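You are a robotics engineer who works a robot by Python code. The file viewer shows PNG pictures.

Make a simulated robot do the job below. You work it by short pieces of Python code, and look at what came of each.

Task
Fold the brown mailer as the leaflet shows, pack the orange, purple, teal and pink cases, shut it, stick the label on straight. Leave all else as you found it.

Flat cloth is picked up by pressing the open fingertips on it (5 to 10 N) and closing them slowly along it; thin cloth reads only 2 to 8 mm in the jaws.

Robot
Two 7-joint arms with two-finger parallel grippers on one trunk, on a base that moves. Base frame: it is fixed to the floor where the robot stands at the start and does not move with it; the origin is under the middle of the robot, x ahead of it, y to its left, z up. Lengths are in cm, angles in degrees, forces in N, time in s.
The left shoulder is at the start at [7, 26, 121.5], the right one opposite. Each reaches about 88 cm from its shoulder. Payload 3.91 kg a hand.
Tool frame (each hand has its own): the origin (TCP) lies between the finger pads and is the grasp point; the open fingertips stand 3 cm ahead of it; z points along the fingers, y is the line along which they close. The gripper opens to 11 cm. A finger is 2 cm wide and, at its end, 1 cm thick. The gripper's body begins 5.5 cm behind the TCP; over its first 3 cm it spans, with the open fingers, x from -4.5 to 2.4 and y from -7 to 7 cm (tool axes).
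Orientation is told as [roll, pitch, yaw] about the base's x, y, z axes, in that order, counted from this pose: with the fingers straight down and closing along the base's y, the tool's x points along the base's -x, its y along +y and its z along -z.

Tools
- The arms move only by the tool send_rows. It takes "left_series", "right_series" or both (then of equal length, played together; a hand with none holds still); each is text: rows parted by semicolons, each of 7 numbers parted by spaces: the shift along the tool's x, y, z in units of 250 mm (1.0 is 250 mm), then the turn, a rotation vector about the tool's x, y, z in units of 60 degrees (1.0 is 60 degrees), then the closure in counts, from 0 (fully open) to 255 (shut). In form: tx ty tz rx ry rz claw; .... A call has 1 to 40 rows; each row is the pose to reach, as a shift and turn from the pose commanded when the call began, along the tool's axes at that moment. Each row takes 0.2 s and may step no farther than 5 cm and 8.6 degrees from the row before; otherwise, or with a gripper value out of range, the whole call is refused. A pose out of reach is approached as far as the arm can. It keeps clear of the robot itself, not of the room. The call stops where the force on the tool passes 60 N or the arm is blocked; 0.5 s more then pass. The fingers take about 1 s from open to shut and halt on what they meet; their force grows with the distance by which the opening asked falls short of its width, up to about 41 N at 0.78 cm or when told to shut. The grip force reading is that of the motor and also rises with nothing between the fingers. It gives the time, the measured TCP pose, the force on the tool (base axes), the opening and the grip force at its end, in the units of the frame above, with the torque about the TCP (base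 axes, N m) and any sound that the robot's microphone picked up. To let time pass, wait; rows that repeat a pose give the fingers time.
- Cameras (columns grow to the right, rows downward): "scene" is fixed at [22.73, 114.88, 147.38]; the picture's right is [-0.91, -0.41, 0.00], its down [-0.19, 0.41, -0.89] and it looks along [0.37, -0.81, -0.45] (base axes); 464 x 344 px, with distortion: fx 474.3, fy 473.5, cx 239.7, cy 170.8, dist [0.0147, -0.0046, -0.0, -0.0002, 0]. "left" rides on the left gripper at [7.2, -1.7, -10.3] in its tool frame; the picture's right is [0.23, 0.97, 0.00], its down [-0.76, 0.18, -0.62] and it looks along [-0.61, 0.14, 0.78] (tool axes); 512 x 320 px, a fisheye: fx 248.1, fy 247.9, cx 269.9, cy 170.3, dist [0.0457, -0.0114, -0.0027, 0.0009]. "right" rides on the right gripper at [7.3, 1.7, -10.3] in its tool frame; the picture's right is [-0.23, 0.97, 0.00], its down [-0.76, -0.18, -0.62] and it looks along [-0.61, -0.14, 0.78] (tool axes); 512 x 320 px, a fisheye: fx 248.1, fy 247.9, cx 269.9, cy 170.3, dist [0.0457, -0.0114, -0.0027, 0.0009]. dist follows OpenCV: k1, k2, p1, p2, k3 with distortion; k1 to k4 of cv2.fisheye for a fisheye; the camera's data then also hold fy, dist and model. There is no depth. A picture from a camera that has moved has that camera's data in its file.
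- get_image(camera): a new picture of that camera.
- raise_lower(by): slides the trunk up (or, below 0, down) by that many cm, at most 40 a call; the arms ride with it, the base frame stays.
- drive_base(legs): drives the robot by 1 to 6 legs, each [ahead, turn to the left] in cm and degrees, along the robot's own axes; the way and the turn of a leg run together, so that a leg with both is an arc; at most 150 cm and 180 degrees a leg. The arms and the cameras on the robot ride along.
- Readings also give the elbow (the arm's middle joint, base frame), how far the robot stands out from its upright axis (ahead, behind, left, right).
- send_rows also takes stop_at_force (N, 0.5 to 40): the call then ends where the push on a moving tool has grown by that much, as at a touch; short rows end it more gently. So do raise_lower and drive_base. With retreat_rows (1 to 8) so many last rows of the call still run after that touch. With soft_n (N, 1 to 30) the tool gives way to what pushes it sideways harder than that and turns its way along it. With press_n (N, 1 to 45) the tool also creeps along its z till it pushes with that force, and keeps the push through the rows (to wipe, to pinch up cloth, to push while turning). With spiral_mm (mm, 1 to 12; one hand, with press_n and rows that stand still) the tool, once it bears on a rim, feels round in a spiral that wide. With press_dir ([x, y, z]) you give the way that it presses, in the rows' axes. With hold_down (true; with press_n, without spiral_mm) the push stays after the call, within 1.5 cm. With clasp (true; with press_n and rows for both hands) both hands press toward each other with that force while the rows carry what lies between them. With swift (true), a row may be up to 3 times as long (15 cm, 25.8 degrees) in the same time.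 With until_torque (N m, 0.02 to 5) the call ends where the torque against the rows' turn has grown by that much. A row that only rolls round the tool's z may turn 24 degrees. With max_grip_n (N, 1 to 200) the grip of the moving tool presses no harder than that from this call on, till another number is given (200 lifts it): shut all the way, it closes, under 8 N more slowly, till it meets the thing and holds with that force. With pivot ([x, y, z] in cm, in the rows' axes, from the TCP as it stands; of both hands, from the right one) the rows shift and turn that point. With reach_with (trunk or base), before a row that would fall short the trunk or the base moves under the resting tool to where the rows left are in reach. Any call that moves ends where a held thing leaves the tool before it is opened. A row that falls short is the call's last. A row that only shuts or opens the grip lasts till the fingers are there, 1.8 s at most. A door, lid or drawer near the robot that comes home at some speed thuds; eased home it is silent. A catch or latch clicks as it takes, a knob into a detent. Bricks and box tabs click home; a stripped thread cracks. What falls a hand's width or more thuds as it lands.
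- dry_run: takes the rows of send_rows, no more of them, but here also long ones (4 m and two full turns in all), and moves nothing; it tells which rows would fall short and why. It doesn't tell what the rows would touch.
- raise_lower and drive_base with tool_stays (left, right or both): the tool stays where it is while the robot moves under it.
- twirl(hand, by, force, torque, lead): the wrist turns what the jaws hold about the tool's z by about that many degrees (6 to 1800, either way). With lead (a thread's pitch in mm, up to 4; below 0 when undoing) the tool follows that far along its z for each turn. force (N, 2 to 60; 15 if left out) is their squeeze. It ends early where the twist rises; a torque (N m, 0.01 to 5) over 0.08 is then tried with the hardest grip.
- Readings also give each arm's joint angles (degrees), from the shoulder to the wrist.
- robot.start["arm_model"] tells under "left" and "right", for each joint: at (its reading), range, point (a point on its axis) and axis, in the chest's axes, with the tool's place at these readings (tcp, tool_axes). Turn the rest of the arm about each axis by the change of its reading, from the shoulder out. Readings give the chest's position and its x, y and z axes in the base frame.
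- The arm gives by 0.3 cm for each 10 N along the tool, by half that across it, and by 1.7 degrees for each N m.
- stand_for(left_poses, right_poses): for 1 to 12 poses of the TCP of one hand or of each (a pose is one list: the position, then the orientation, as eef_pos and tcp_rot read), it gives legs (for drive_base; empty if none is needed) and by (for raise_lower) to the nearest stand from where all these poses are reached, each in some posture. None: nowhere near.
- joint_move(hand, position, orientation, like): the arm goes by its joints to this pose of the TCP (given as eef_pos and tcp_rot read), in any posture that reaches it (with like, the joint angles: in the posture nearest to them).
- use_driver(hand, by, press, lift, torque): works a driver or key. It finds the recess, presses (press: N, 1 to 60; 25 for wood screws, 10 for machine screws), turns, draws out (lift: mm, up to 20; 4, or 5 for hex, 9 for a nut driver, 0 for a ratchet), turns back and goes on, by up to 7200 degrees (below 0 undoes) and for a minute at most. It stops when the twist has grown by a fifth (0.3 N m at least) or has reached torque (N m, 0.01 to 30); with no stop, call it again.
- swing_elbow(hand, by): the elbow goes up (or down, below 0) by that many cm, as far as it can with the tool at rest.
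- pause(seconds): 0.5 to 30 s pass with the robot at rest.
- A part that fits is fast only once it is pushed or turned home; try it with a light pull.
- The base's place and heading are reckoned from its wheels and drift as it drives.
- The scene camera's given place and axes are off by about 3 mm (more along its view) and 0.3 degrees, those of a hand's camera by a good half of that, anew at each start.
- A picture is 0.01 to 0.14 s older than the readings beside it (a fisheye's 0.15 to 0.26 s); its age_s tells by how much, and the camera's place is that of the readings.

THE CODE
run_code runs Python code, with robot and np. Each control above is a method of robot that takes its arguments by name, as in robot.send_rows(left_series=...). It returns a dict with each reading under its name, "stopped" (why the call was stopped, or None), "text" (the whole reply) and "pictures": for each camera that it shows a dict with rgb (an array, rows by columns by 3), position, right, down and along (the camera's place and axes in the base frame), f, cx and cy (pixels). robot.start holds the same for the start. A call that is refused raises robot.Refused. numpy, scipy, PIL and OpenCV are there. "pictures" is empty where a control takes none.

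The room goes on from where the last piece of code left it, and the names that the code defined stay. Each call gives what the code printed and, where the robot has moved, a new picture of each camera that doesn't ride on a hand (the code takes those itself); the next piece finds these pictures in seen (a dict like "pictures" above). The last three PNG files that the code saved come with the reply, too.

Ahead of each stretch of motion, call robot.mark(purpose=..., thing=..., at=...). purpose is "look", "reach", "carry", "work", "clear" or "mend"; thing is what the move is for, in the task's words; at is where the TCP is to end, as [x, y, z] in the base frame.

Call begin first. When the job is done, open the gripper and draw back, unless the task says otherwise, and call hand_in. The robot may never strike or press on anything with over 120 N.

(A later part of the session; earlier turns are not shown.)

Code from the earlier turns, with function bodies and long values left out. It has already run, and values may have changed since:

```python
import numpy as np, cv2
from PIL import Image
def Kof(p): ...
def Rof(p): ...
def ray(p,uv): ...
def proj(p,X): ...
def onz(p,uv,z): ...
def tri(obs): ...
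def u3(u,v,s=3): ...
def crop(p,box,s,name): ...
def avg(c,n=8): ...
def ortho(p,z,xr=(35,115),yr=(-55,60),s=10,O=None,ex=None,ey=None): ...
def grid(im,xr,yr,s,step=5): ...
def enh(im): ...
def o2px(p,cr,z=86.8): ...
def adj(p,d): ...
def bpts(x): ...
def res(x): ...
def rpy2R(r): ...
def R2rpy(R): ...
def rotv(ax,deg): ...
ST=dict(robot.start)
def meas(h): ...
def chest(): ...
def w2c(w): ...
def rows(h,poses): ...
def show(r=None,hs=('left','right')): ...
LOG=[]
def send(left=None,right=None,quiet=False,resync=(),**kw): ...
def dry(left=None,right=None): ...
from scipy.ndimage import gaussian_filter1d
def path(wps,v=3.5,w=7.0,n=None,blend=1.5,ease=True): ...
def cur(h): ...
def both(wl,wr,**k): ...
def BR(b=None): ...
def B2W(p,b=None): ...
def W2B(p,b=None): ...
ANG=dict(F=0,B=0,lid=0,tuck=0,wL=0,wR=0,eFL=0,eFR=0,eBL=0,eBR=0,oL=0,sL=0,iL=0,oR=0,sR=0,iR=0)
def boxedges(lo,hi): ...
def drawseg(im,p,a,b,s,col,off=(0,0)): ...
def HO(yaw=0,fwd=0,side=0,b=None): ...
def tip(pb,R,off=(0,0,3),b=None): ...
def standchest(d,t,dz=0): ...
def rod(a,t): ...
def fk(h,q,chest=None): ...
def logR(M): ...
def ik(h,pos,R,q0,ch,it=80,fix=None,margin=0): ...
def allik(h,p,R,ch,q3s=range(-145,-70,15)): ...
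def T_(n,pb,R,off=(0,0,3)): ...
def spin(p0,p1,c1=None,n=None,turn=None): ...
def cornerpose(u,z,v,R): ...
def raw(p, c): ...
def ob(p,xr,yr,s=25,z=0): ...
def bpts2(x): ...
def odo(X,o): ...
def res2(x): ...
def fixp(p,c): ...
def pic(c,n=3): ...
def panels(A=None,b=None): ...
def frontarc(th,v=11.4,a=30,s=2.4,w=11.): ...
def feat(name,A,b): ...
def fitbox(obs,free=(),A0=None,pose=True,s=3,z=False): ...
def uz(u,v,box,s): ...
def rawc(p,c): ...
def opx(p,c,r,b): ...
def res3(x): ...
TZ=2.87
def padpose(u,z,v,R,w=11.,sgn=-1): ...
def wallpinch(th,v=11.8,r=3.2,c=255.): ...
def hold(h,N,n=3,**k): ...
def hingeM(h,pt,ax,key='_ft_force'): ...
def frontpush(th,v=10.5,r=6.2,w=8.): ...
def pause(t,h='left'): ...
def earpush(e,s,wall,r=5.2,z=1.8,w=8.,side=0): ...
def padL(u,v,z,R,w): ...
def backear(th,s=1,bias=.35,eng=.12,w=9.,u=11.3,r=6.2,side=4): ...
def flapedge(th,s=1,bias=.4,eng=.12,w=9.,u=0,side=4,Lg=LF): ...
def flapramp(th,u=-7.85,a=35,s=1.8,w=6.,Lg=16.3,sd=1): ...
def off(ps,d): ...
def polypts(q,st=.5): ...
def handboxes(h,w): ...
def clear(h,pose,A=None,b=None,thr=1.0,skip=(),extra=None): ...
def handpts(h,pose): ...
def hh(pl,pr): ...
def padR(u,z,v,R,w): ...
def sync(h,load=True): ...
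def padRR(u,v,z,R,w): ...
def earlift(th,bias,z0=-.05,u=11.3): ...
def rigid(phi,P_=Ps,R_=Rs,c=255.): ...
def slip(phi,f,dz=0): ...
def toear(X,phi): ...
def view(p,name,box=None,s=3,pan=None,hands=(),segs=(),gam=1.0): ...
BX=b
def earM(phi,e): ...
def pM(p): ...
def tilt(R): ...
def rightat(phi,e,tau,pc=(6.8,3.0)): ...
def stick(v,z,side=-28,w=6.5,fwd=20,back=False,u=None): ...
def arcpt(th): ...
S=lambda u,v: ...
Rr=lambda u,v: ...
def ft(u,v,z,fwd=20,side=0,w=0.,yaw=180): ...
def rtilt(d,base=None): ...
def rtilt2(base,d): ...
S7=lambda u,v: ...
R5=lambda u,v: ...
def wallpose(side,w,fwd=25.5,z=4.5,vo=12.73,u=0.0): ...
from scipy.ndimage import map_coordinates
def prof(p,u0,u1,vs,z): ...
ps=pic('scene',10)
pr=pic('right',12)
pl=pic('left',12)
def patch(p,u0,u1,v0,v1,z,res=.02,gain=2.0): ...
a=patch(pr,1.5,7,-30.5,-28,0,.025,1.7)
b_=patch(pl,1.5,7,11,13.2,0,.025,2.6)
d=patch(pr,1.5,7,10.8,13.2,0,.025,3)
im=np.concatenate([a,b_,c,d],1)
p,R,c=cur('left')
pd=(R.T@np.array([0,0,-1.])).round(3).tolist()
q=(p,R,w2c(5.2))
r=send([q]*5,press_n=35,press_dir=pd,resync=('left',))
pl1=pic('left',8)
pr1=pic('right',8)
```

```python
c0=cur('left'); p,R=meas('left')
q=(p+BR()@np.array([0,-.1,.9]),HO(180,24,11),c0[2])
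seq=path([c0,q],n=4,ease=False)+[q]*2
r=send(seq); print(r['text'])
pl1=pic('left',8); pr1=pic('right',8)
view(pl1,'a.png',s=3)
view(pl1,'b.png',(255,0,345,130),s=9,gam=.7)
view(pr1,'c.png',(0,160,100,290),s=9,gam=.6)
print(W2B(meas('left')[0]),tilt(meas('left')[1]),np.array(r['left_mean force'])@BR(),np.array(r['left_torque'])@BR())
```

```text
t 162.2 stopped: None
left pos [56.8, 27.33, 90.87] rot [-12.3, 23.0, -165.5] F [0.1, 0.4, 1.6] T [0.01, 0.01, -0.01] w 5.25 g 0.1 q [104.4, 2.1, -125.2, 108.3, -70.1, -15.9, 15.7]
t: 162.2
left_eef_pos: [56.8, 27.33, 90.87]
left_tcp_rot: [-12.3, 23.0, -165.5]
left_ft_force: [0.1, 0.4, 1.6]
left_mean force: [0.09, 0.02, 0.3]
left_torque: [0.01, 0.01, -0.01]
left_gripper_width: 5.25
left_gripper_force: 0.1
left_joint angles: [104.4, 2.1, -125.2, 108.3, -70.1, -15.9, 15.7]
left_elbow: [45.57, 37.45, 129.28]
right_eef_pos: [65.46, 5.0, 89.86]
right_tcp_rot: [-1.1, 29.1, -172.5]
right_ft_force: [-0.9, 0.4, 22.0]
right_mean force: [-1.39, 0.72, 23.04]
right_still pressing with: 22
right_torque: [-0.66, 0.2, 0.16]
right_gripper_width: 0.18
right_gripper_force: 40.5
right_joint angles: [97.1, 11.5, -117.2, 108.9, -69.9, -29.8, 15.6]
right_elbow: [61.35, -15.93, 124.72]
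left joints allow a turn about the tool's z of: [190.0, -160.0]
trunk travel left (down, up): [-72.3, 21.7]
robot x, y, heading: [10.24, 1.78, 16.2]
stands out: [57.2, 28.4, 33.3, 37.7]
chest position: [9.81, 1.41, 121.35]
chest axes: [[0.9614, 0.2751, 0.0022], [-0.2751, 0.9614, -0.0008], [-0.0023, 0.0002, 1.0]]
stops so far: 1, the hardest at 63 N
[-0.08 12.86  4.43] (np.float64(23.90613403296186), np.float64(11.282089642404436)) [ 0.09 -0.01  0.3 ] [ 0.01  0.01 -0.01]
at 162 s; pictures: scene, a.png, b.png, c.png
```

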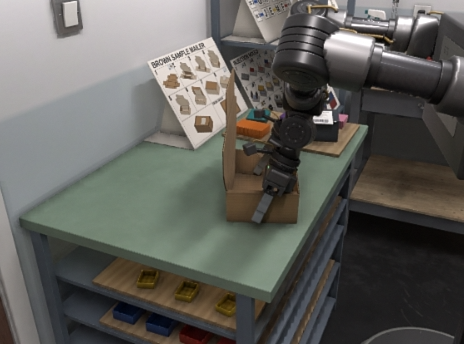

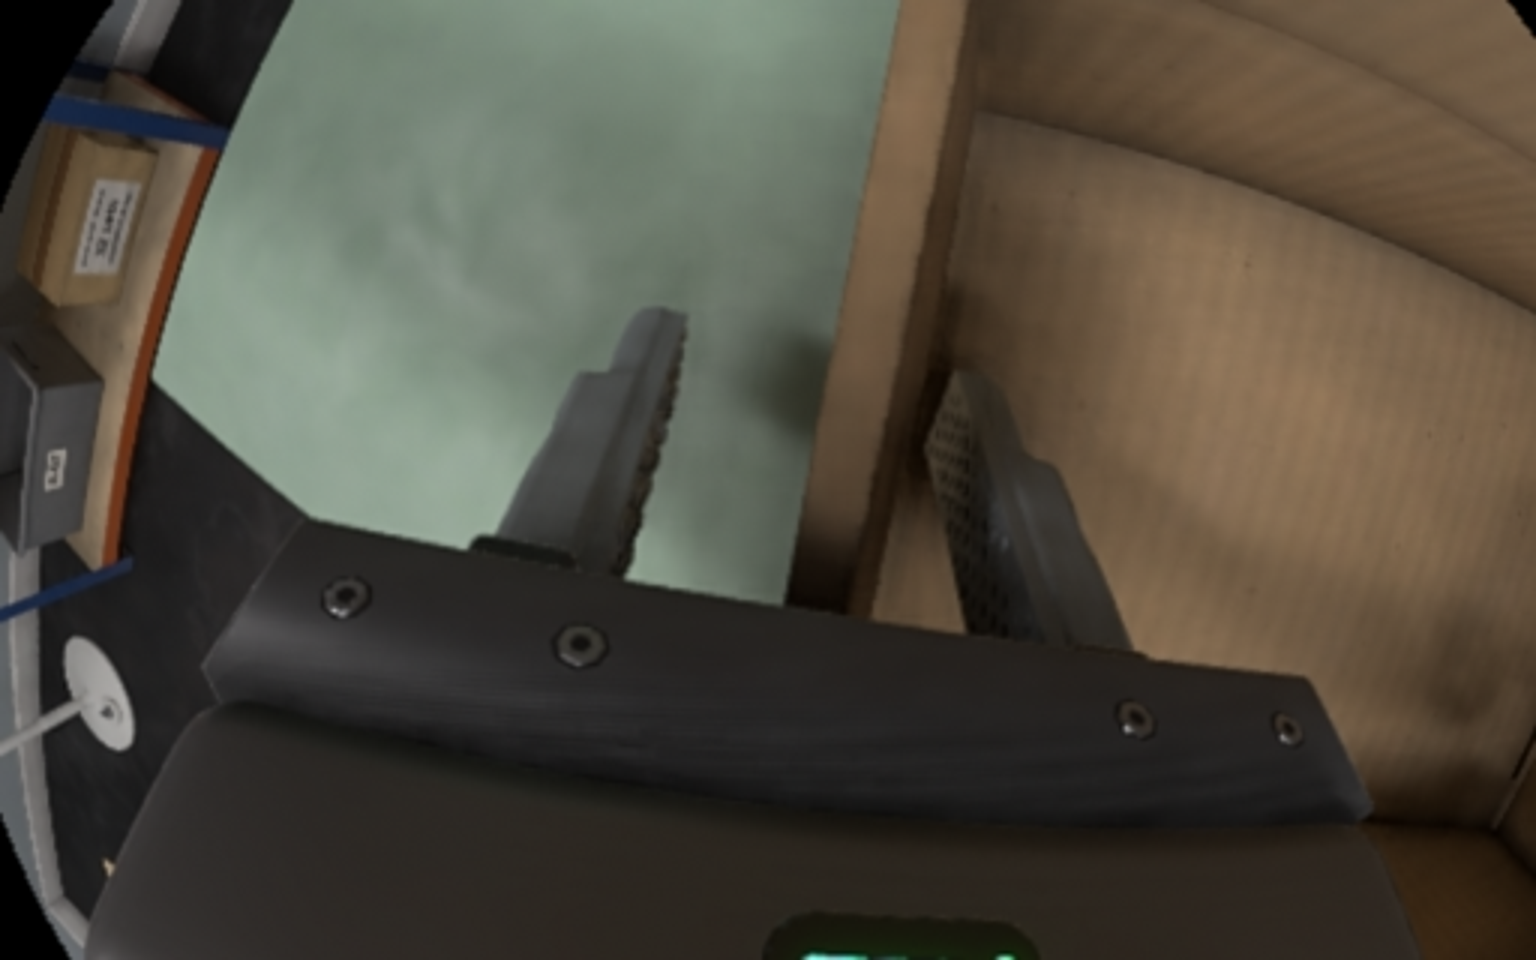

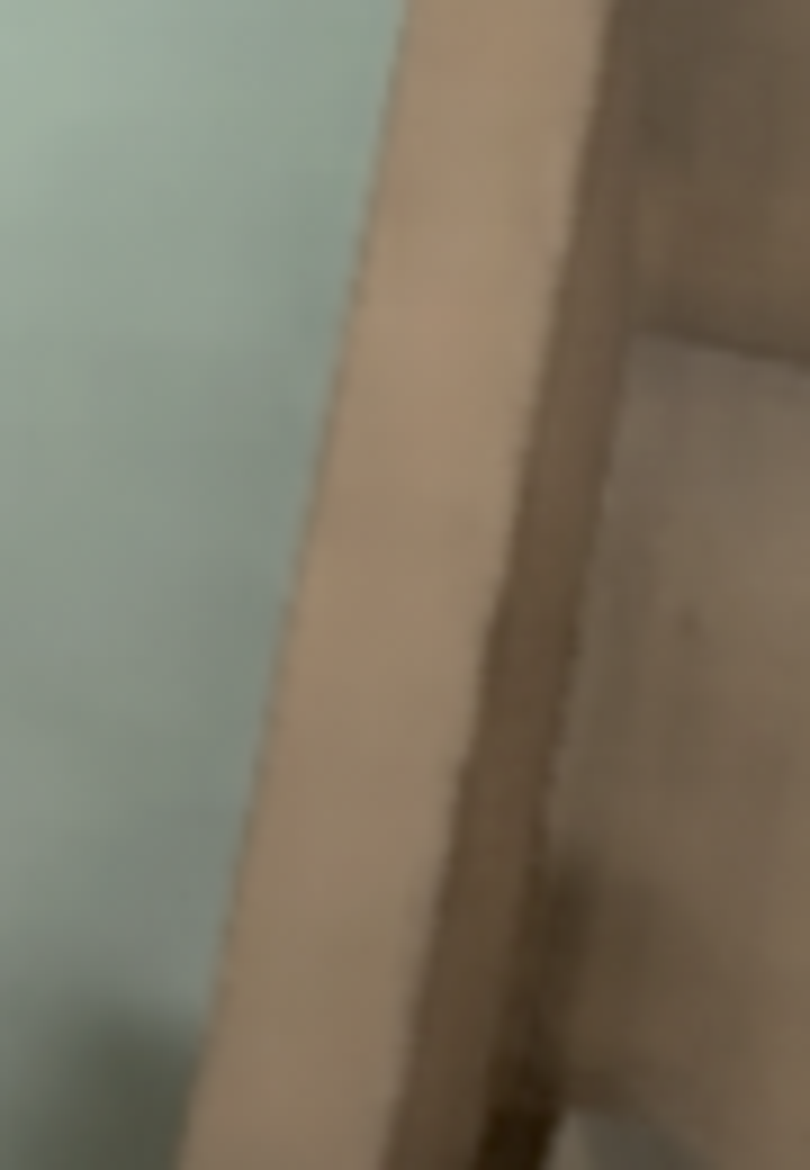

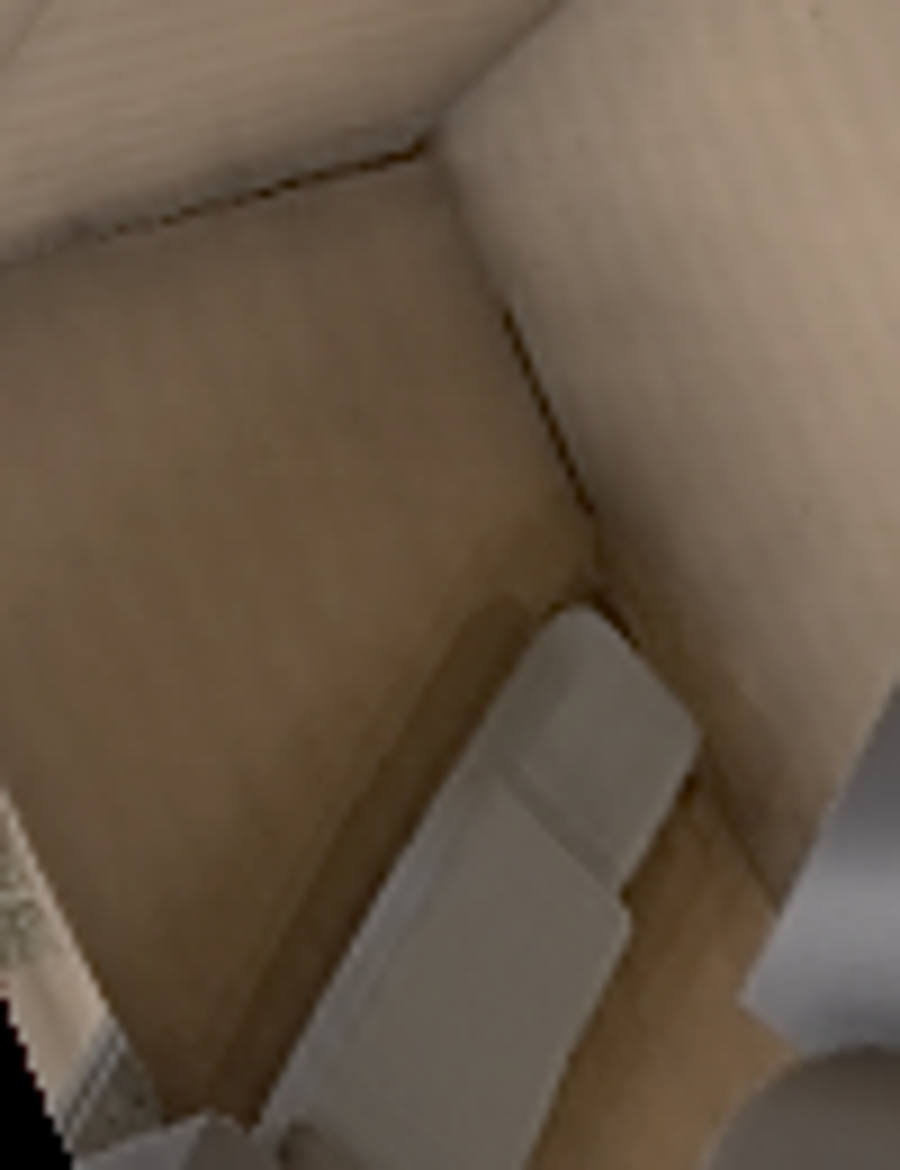

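```python
from collections import Counter
ks=Counter(l.split(':')[0][:50] for t in LOG for l in t.split('\n'))
print(ks)
vs=np.arange(10.9,13.5,.05)
a=prof(pl1,3,5.5,vs,8.0); b1=prof(pl1,3.2,5.4,vs,0); b2=prof(pl1,6.3,7.2,vs,0); c1=prof(pr1,3.2,5.4,vs,0); c2=prof(pr1,6.3,7.2,vs,0)
for i,v in enumerate(vs): print('%.2f'%v,a[i,[0,1]].round(),b1[i,0].round(),b2[i,0].round(),'|',c1[i,0].round(),c2[i,0].round())
print(W2B(pl1['position']))
R_=meas('left')[1]; print(W2B(meas('left')[0]+R_@np.array([0,2.62,TZ])))
us=np.arange(7,9,.05); print([int(prof(pl1,u,u,[9.0],0)[0,0]) for u in us]); print([int(prof(pl,u,u,[9.0],0)[0,0]) for u in us])
```

```text
Counter({'t': 61, 'left_eef_pos': 61, 'left_tcp_rot': 61, 'left_ft_force': 61, 'left_torque': 61, 'left_gripper_width': 61, 'left_gripper_force': 61, 'left_joint angles': 61, 'left_elbow': 61, 'right_eef_pos': 61, 'right_tcp_rot': 61, 'right_ft_force': 61, 'right_torque': 61, 'right_gripper_width': 61, 'right_gripper_force': 61, 'right_joint angles': 61, 'right_elbow': 61, 'trunk travel left (down, up)': 61, 'robot x, y, heading': 61, 'stands out': 61, 'chest position': 61, 'chest axes': 61, 'right_still pressing with': 46, "left joints allow a turn about the tool's z of": 45, 'stops so far': 22, 'left_mean force': 21, 'right_mean force': 21, "right joints allow a turn about the tool's z of": 17, 'left_still pressing with': 10, 'stopped in row 6 (left hand)': 1, 'stopped in row 7 (right hand)': 1, 'right hand out of reach, approached as far as the ': 1, 'stopped in row 7 (left hand)': 1, 'stopped in row 3 (left hand)': 1})
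10.90 [82. 66.] 62.0 78.0 | 47.0 63.0
10.95 [81. 65.] 63.0 78.0 | 46.0 62.0
11.00 [79. 64.] 64.0 78.0 | 45.0 61.0
11.05 [78. 63.] 62.0 79.0 | 45.0 59.0
11.10 [76. 61.] 59.0 79.0 | 45.0 58.0
11.15 [75. 60.] 57.0 76.0 | 44.0 56.0
11.20 [75. 61.] 56.0 70.0 | 43.0 55.0
11.25 [75. 60.] 59.0 65.0 | 41.0 53.0
11.30 [73. 59.] 61.0 65.0 | 37.0 52.0
11.35 [71. 57.] 62.0 67.0 | 31.0 50.0
11.40 [69. 56.] 62.0 69.0 | 26.0 48.0
11.45 [69. 56.] 63.0 70.0 | 22.0 46.0
11.50 [70. 57.] 63.0 72.0 | 20.0 44.0
11.55 [68. 55.] 63.0 73.0 | 21.0 43.0
11.60 [63. 49.] 62.0 74.0 | 24.0 41.0
11.65 [62. 47.] 61.0 74.0 | 28.0 39.0
11.70 [64. 48.] 63.0 73.0 | 31.0 38.0
11.75 [66. 50.] 72.0 75.0 | 34.0 38.0
11.80 [68. 51.] 86.0 84.0 | 36.0 37.0
11.85 [68. 51.] 98.0 97.0 | 37.0 37.0
11.90 [71. 54.] 106.0 109.0 | 38.0 38.0
11.95 [94. 75.] 110.0 117.0 | 38.0 39.0
12.00 [112.  91.] 113.0 121.0 | 39.0 39.0
12.05 [118.  96.] 115.0 123.0 | 40.0 40.0
12.10 [120.  97.] 115.0 125.0 | 41.0 41.0
12.15 [122.  98.] 116.0 125.0 | 41.0 41.0
12.20 [123.  99.] 117.0 126.0 | 42.0 42.0
12.25 [124. 100.] 117.0 127.0 | 43.0 42.0
12.30 [125. 101.] 117.0 128.0 | 43.0 43.0
12.35 [125. 101.] 117.0 128.0 | 44.0 43.0
12.40 [125. 101.] 118.0 129.0 | 45.0 44.0
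12.45 [125. 100.] 118.0 129.0 | 45.0 44.0
12.50 [124. 100.] 118.0 129.0 | 46.0 45.0
12.55 [124.  99.] 118.0 130.0 | 46.0 46.0
12.60 [123.  99.] 118.0 130.0 | 47.0 46.0
12.65 [120.  98.] 118.0 129.0 | 47.0 47.0
12.70 [109.  93.] 118.0 129.0 | 47.0 47.0
12.75 [102.  99.] 118.0 129.0 | 47.0 48.0
12.80 [101. 108.] 118.0 128.0 | 48.0 48.0
12.85 [ 99. 110.] 118.0 128.0 | 48.0 48.0
12.90 [ 99. 110.] 118.0 127.0 | 48.0 49.0
12.95 [100. 111.] 118.0 126.0 | 48.0 49.0
13.00 [101. 112.] 118.0 126.0 | 49.0 49.0
13.05 [102. 113.] 118.0 125.0 | 49.0 50.0
13.10 [103. 115.] 117.0 125.0 | 49.0 50.0
13.15 [104. 116.] 113.0 124.0 | 49.0 50.0
13.20 [105. 117.] 107.0 120.0 | 50.0 51.0
13.25 [106. 118.] 101.0 112.0 | 50.0 51.0
13.30 [107. 120.] 98.0 105.0 | 50.0 51.0
13.35 [108. 120.] 97.0 104.0 | 51.0 52.0
13.40 [108. 121.] 96.0 104.0 | 51.0 52.0
13.45 [109. 122.] 95.0 103.0 | 51.0 52.0
[ 2.28 12.08 17.02]
[ 1.07 10.81  1.34]
[98, 98, 97, 96, 96, 96, 95, 93, 93, 92, 91, 90, 89, 87, 85, 83, 80, 71, 63, 58, 59, 62, 66, 67, 68, 69, 71, 72, 73, 74, 75, 77, 78, 79, 81, 81, 81, 82, 83, 84]
[100, 99, 98, 97, 97, 96, 95, 94, 92, 91, 89, 85, 82, 79, 77, 74, 71, 65, 59, 56, 59, 61, 64, 67, 70, 71, 73, 73, 74, 75, 77, 78, 78, 79, 80, 81, 81, 81, 81, 83]
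at 162 s; pictures: none, as the robot has not moved
```

```python
def footstate():
    pl_=pic('left',5); pr_=pic('right',5); vs=np.arange(10.9,12.6,.025)
    b2=prof(pl_,6.3,7.2,vs,0)[:,0]; g=np.gradient(gaussian_filter1d(b2,1.5)); 
    c1=prof(pr_,3.2,5.0,vs,0)[:,0]; 
    top=prof(pr_,3.5,5.5,np.arange(9.5,14,.05),7.9)[:,0]; gt=np.gradient(gaussian_filter1d(top,1))
    print('  foot(L)',vs[np.argmin(g)].round(2),'dark line(R)',vs[np.argmin(c1)].round(2),'top edge(R)',(9.5+.05*np.argmax(gt)).round(2))
    return pl_,pr_
sync('left'); footstate()
robot.mark(purpose='mend',thing='left inner wall tabs of the brown mailer',at=(cur('left')[0]+BR()@np.array([0,1.4,0])).round(1).tolist())
for d in (.8,.3,.3):
    q=off([cur('left')],[0,d,0])[0]
    r=send([q]*6,quiet=True); 
    R_=meas('left')[1]; print('tip',W2B(meas('left')[0]+R_@np.array([0,2.62,TZ])).round(2),'F',(np.array(r['left_mean force'])@BR()).round(2),'T',(np.array(r['left_torque'])@BR()).round(2),[k for k in r if k not in ks and k not in('stopped','text','pictures')])
    pl2,pr2=footstate()
view(pl2,'b.png',(255,0,345,130),s=9,gam=.7)
view(pr2,'c.png',(0,160,100,290),s=9,gam=.6)
```

```text
foot(L) 11.18 dark line(R) 11.5 top edge(R) 11.7
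tip [ 1.09 11.35  1.43] F [ 0.24 -2.66  2.09] T [-0.04  0.11  0.12] []
  foot(L) 12.4 dark line(R) 11.68 top edge(R) 11.6
tip [ 1.17 11.63  1.38] F [-1.26 -4.16  2.39] T [-0.01  0.19  0.16] []
  foot(L) 12.53 dark line(R) 11.98 top edge(R) 11.6
tip [ 0.99 11.81  1.39] F [-0.75 -5.68  4.45] T [-0.08  0.21  0.17] []
  foot(L) 12.5 dark line(R) 12.03 top edge(R) 11.6
at 166 s; pictures: scene, b.png, c.png
```

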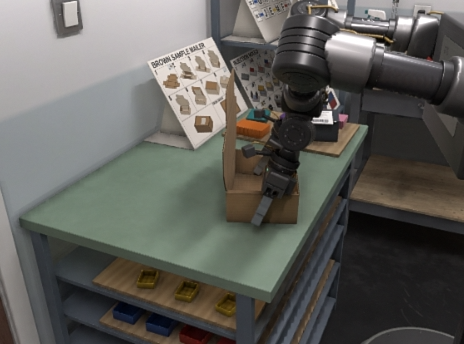

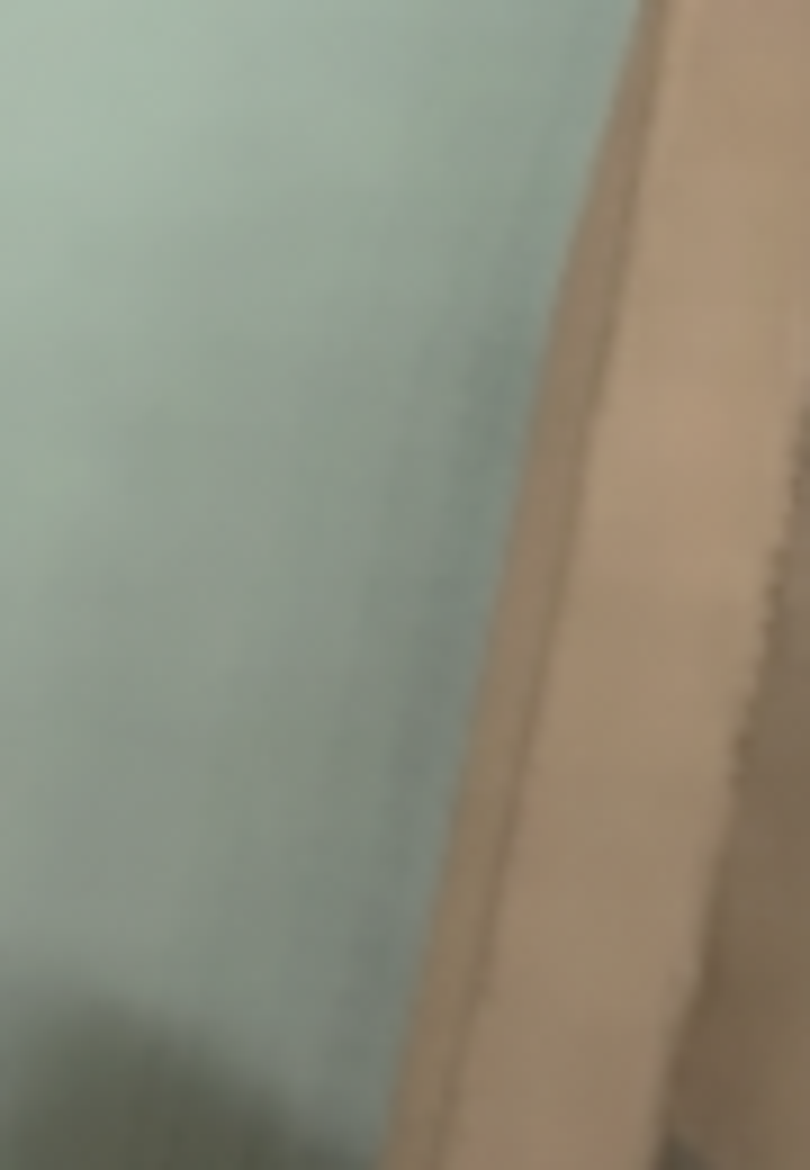

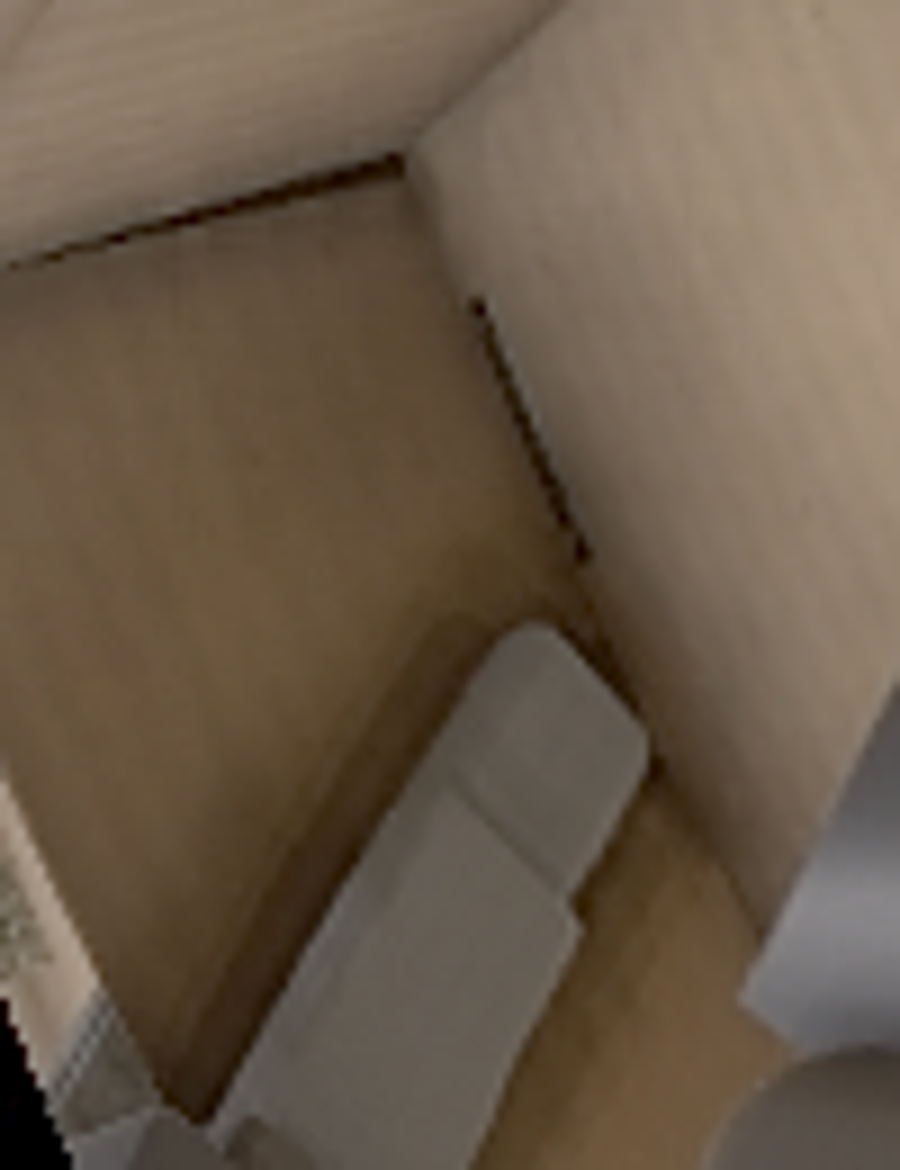

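```python
g=robot.get_image(camera='left'); print({k:v for k,v in g.items() if k!='pictures'})
print([m for m in dir(robot) if not m.startswith('_')])
print({k:(v if k not in('pictures','arm_model') else '...') for k,v in robot.start.items()})
```

```text
{'stopped': None, 'text': 'taken', 'taken': ''}
['Refused', 'start']
{'stopped': None, 'text': 't: 0.0\nleft_eef_pos: [53.73, 33.45, 105.76]\nleft_tcp_rot: [0.0, 0.0, 0.0]\nleft_ft_force: [0.7, 0.4, -0.2]\nleft_torque: [0.03, 0.04, -0.01]\nleft_gripper_width: 10.99\nleft_gripper_force: 0.0\nleft_joint angles: [115.2, 40.5, -111.0, 97.0, -83.6, 18.2, 144.0]\nleft_elbow: [35.14, 48.11, 133.64]\nright_eef_pos: [38.35, -5.68, 110.24]\nright_tcp_rot: [0.0, -0.1, 0.1]\nright_ft_force: [-0.2, -0.4, -0.2]\nright_torque: [0.02, 0.0, -0.04]\nright_gripper_width: 10.99\nright_gripper_force: 0.0\nright_joint angles: [139.1, 5.2, -118.9, 124.0, -43.8, 28.7, -152.0]\nright_elbow: [33.17, -26.59, 148.97]\ntrunk travel left (down, up): [-72.5, 21.5]\nrobot x, y, heading: [-0.01, -0.1, 0.1]\nstands out: [59.1, 28.4, 56.3, 34.8]\nchest position: [0.02, 0.01, 121.56]\nchest axes: [[1.0, 0.0, -0.0002], [0.0, 1.0, -0.0001], [0.0002, 0.0001, 1.0]]', 't': 0.0, 'left_eef_pos': [53.73, 33.45, 105.76], 'left_tcp_rot': [0.0, 0.0, 0.0], 'left_ft_force': [0.7, 0.4, -0.2], 'left_torque': [0.03, 0.04, -0.01], 'left_gripper_width': 10.99, 'left_gripper_force': 0.0, 'left_joint angles': [115.2, 40.5, -111.0, 97.0, -83.6, 18.2, 144.0], 'left_elbow': [35.14, 48.11, 133.64], 'right_eef_pos': [38.35, -5.68, 110.24], 'right_tcp_rot': [0.0, -0.1, 0.1], 'right_ft_force': [-0.2, -0.4, -0.2], 'right_torque': [0.02, 0.0, -0.04], 'right_gripper_width': 10.99, 'right_gripper_force': 0.0, 'right_joint angles': [139.1, 5.2, -118.9, 124.0, -43.8, 28.7, -152.0], 'right_elbow':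 [33.17, -26.59, 148.97], 'trunk travel left (down, up)': [-72.5, 21.5], 'robot x, y, heading': [-0.01, -0.1, 0.1], 'stands out': [59.1, 28.4, 56.3, 34.8], 'chest position': [0.02, 0.01, 121.56], 'chest axes': [[1.0, 0.0, -0.0002], [0.0, 1.0, -0.0001], [0.0002, 0.0001, 1.0]], 'pictures': '...', 'arm_model': '...'}
at 166 s; pictures: none, as the robot has not moved
```

```python
sync('left'); c0=cur('left')
q=wallpose(2.0,1.2,23.5,4.6,vo=12.85)
seq=path([c0,q],n=3,ease=False)+[q]
robot.mark(purpose='work',thing='left wall of the brown mailer (press tabs in and hold)',at=(q[0]+[0,0,-.7]).round(1).tolist())
r=send(seq,quiet=True)
print(W2B(meas('left')[0]),tilt(meas('left')[1]),np.array(r['left_ft_force'])@BR(),r['left_gripper_width'],r['left_gripper_force'])
pd=(q[1].T@np.array([0,0,-1.])).round(3).tolist()
q2=wallpose(2.0,1.2,25.5,4.6,vo=12.85); q3=(q2[0],q2[1],255.)
r=send([q2]*6+[q3]*4,press_n=25,press_dir=pd,max_grip_n=200,hold_down=True,resync=('left',)); print(r['text'])
print(W2B(meas('left')[0]),tilt(meas('left')[1]),np.array(r['left_ft_force'])@BR(),np.array(r['left_torque'])@BR())
pl2,pr2=footstate()
view(pr2,'c.png',(0,160,100,290),s=9,gam=.6); view(pl2,'b.png',s=3)
```

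```text
[-0.05 12.45  4.57] (np.float64(23.416999186203057), np.float64(2.058039291655718)) [ 0.94 -4.25 -1.  ] 1.23 2.0
t 169.9 stopped: None
left pos [56.91, 26.92, 90.44] rot [-0.6, 23.2, -160.8] F [1.4, 0.2, 25.7] T [-1.23, 1.34, 0.04] w 0.88 g 41.2 q [102.5, 10.0, -122.7, 111.3, -62.8, -21.3, 12.5]
t: 169.9
left_eef_pos: [56.91, 26.92, 90.44]
left_tcp_rot: [-0.6, 23.2, -160.8]
left_ft_force: [1.4, 0.2, 25.7]
left_mean force: [1.32, -0.78, 21.04]
left_still pressing with: 25
left_torque: [-1.23, 1.34, 0.04]
left_gripper_width: 0.88
left_gripper_force: 41.2
left_joint angles: [102.5, 10.0, -122.7, 111.3, -62.8, -21.3, 12.5]
left_elbow: [44.55, 42.73, 127.84]
right_eef_pos: [65.44, 5.0, 89.86]
right_tcp_rot: [-1.2, 29.2, -172.5]
right_ft_force: [2.5, 3.9, 21.9]
right_mean force: [2.08, 4.69, 21.95]
right_still pressing with: 22
right_torque: [-0.76, 0.24, 0.36]
right_gripper_width: 0.19
right_gripper_force: 41.4
right_joint angles: [97.0, 11.6, -117.3, 108.8, -69.6, -29.9, 15.1]
right_elbow: [61.02, -15.89, 124.48]
left joints allow a turn about the tool's z of: [190.0, -160.0]
trunk travel left (down, up): [-72.3, 21.7]
robot x, y, heading: [10.24, 1.78, 16.2]
stands out: [57.2, 28.4, 37.4, 37.8]
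chest position: [9.61, 1.37, 121.46]
chest axes: [[0.9614, 0.275, 0.0032], [-0.275, 0.9614, -0.0007], [-0.0033, -0.0002, 1.0]]
stops so far: 1, the hardest at 63 N
[-0.11 12.44  4.  ] (np.float64(23.202062656683406), np.float64(0.5533721838995366)) [ 1.39 -0.28 25.7 ] [-0.71  1.67  0.04]
  foot(L) 12.08 dark line(R) 12.13 top edge(R) 11.55
at 170 s; pictures: scene, c.png, b.png
```

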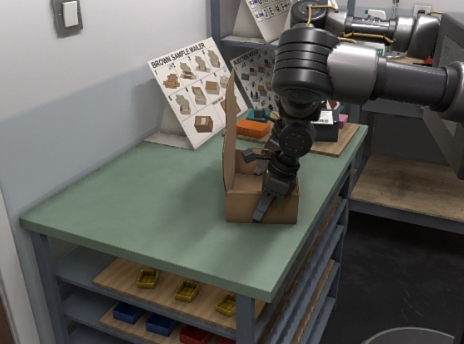

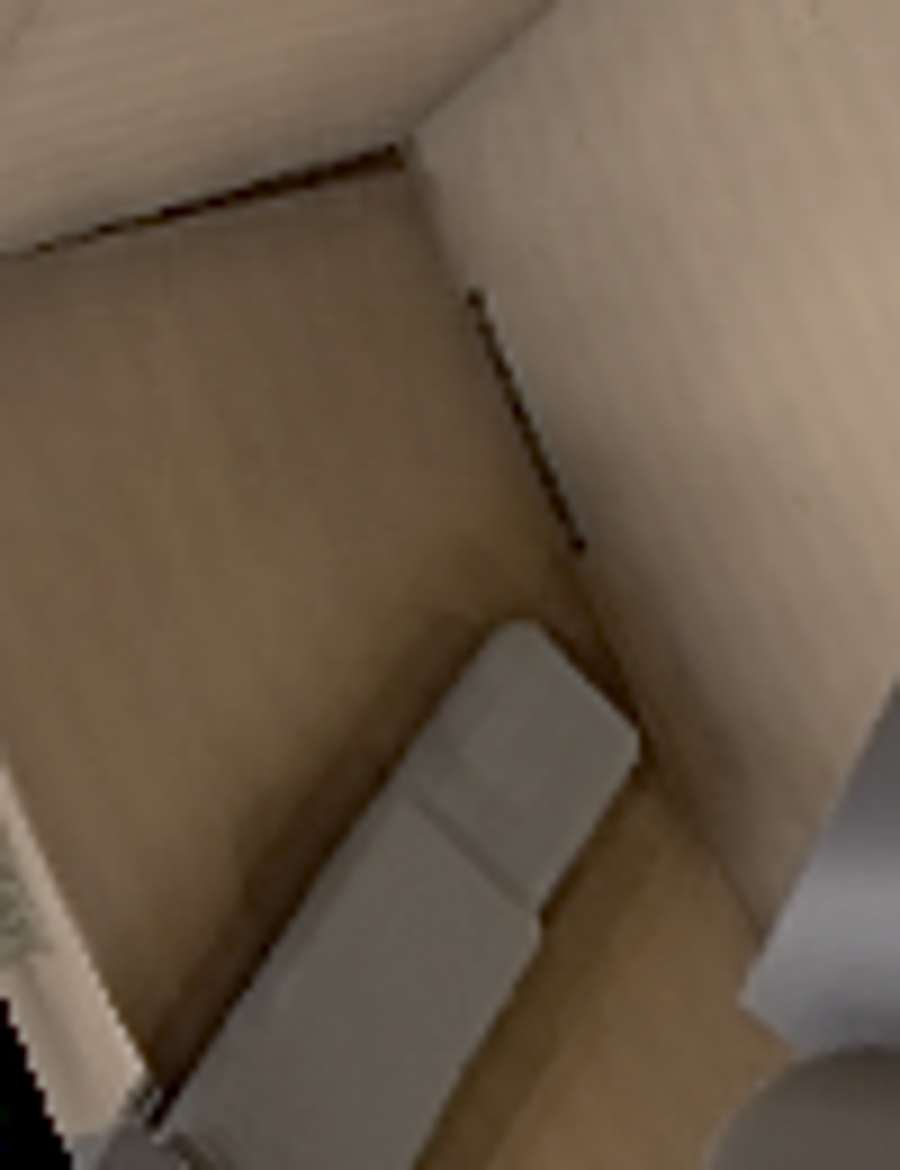

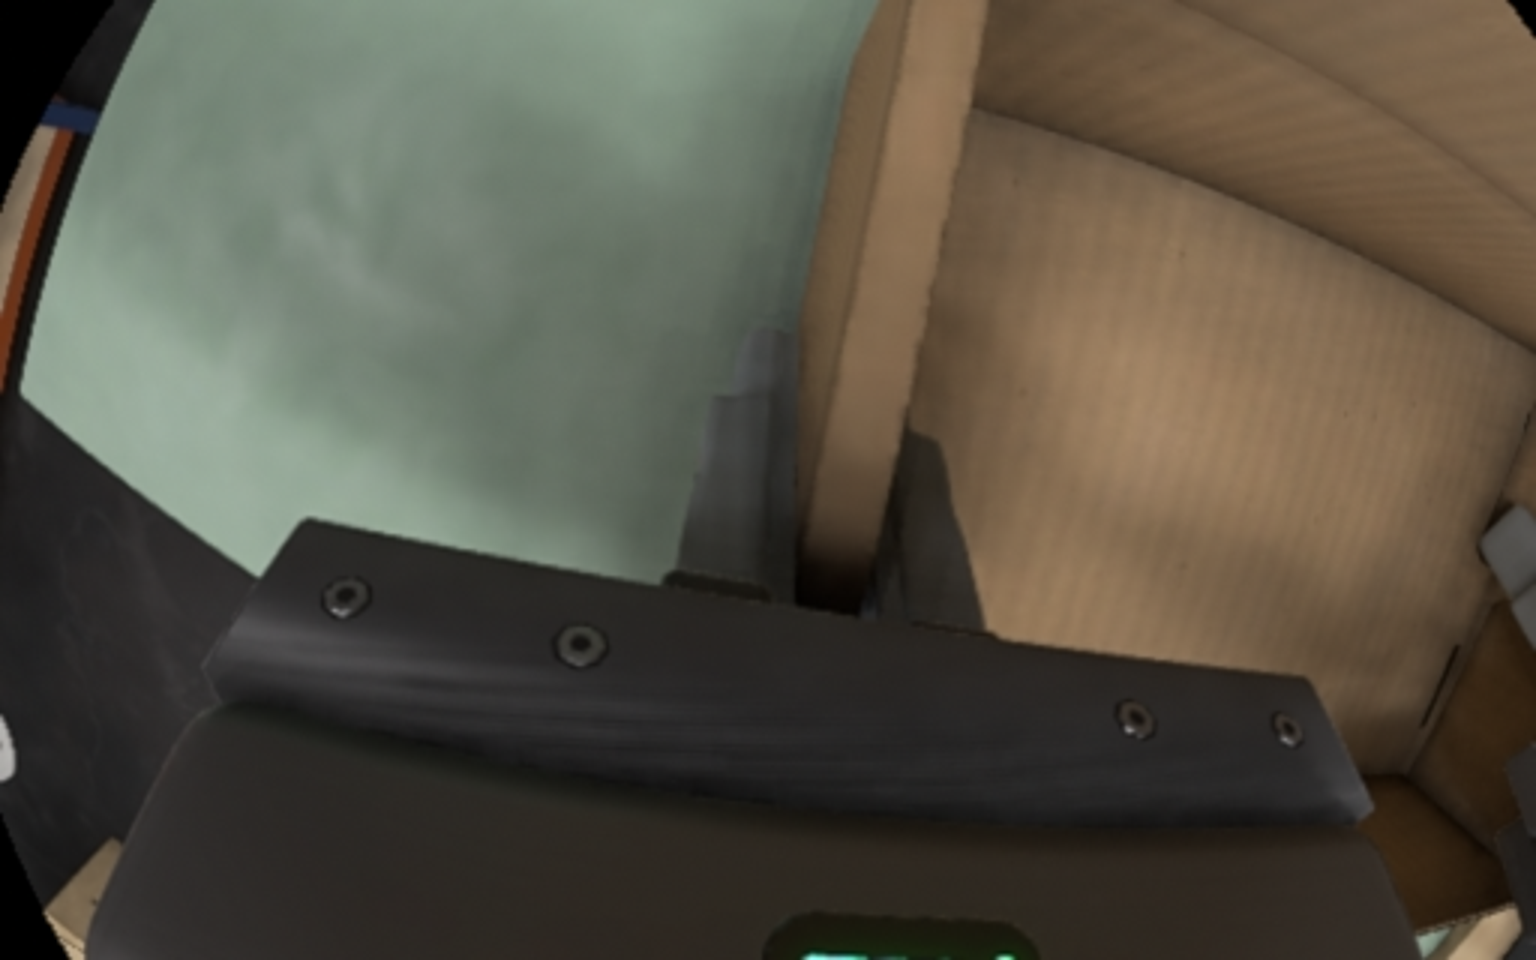

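```python
import inspect
ANG.update(oL=90,sL=90,iL=90,eFL=90,eBL=90)
ps=pic('scene'); pl=pic('left'); pr=pic('right')
view(ps,'s.png',s=3); view(pl,'l.png',s=2); view(pr,'r.png',s=2)
show()
print(ST.keys())
```

```text
t 169.9 stopped: None
left pos [56.91, 26.92, 90.44] rot [-0.6, 23.2, -160.8] F [1.4, 0.2, 25.7] T [-1.23, 1.34, 0.04] w 0.88 g 41.2 q [102.5, 10.0, -122.7, 111.3, -62.8, -21.3, 12.5]
right pos [65.44, 5.0, 89.86] rot [-1.2, 29.2, -172.5] F [2.5, 3.9, 21.9] T [-0.76, 0.24, 0.36] w 0.19 g 41.4 q [97.0, 11.6, -117.3, 108.8, -69.6, -29.9, 15.1]
dict_keys(['stopped', 'text', 't', 'left_eef_pos', 'left_tcp_rot', 'left_ft_force', 'left_torque', 'left_gripper_width', 'left_gripper_force', 'left_joint angles', 'left_elbow', 'right_eef_pos', 'right_tcp_rot', 'right_ft_force', 'right_torque', 'right_gripper_width', 'right_gripper_force', 'right_joint angles', 'right_elbow', 'trunk travel left (down, up)', 'robot x, y, heading', 'stands out', 'chest position', 'chest axes', 'pictures', 'arm_model', "left joints allow a turn about the tool's z of", "right joints allow a turn about the tool's z of", 'left_mean force', 'right_mean force', 'right_still pressing with', 'stopped in row 6 (left hand)', 'left_still pressing with', 'stopped in row 7 (right hand)', 'right hand out of reach, approached as far as the arm can', 'stops so far', 'stopped in row 7 (left hand)', 'stopped in row 3 (left hand)'])
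at 170 s; pictures: s.png, l.png, r.png
```

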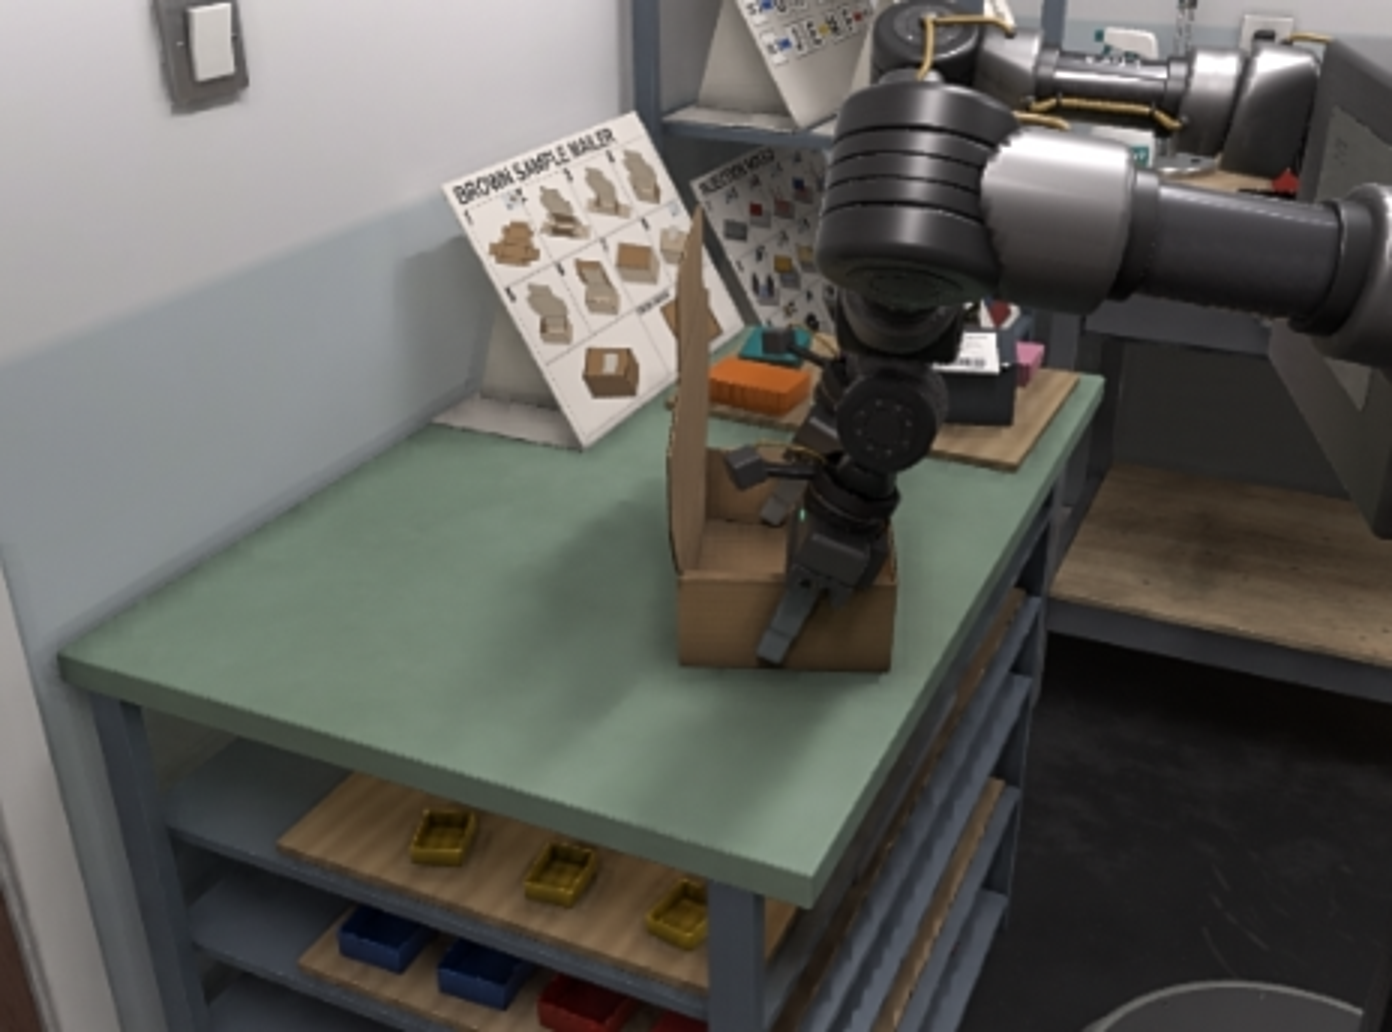

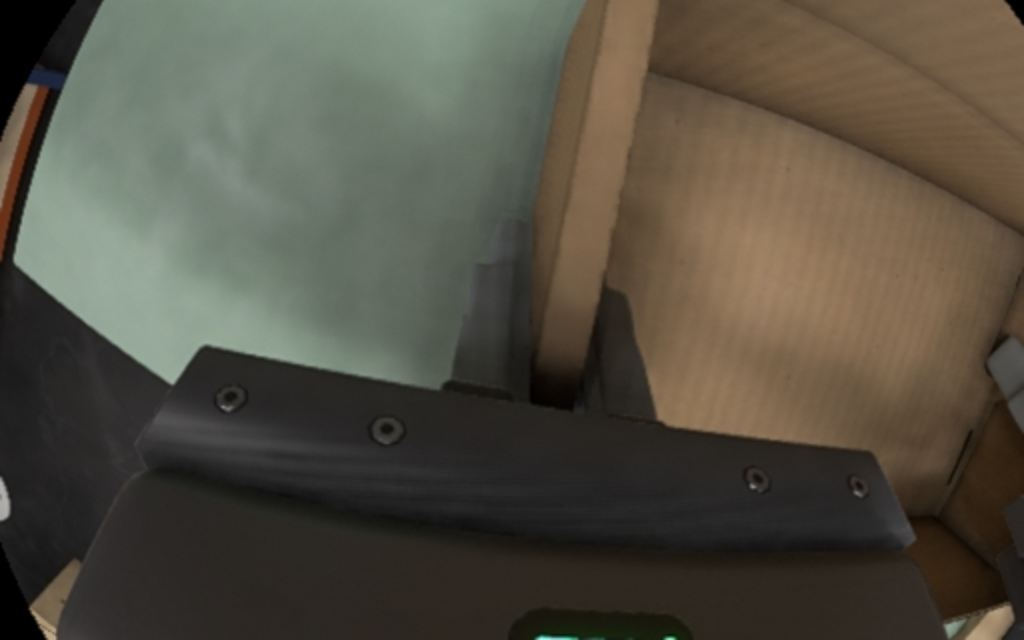

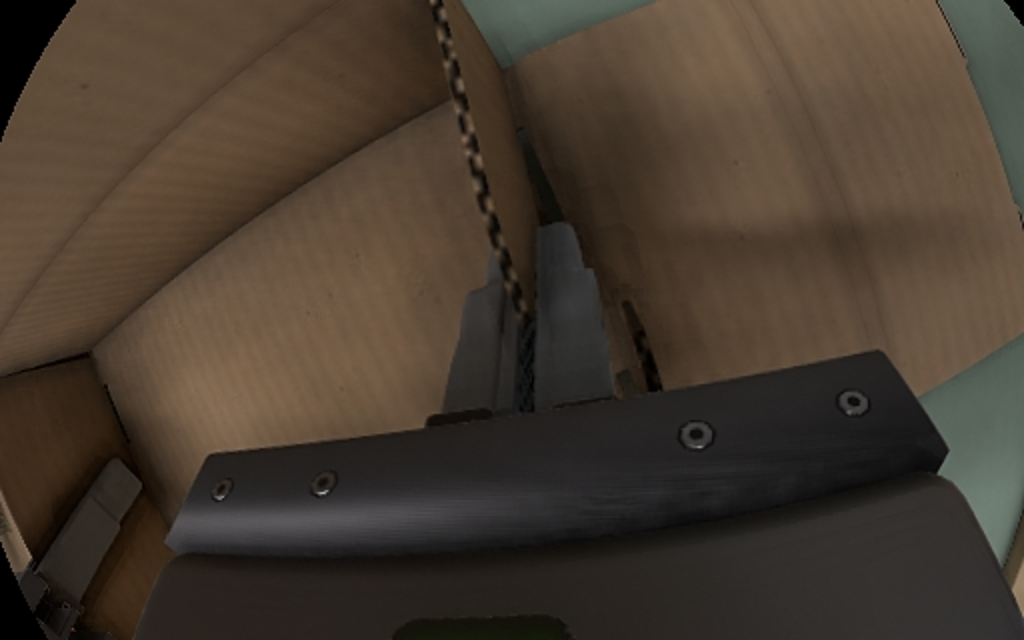

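```python
import re
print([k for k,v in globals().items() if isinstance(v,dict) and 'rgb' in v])
S0=fixp(dict(robot.start['pictures']['scene']),'scene')
print(robot.start['pictures'].keys())
view(S0,'a.png',(215,80,385,170),8,gam=.8)
ps=pic('scene',6); view(ps,'b.png',(215,80,385,170),8,gam=.8)
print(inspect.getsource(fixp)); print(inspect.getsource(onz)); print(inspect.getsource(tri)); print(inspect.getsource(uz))
```

```text
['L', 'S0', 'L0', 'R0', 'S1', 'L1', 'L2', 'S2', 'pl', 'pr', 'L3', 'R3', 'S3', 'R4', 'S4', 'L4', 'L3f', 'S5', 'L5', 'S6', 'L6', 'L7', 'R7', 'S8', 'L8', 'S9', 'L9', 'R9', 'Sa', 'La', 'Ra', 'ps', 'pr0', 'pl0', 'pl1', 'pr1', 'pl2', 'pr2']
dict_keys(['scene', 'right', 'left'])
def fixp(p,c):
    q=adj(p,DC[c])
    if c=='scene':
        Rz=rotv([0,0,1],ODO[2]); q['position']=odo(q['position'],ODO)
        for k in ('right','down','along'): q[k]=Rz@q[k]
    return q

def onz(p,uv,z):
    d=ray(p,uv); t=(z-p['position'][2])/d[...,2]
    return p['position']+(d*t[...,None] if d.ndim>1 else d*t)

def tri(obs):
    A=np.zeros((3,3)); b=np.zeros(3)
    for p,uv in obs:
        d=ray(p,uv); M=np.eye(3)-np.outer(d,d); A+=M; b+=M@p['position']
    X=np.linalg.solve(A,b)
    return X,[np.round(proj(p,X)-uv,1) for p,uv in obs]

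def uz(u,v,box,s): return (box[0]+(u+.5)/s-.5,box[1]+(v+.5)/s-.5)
at 170 s; pictures: a.png, b.png
```

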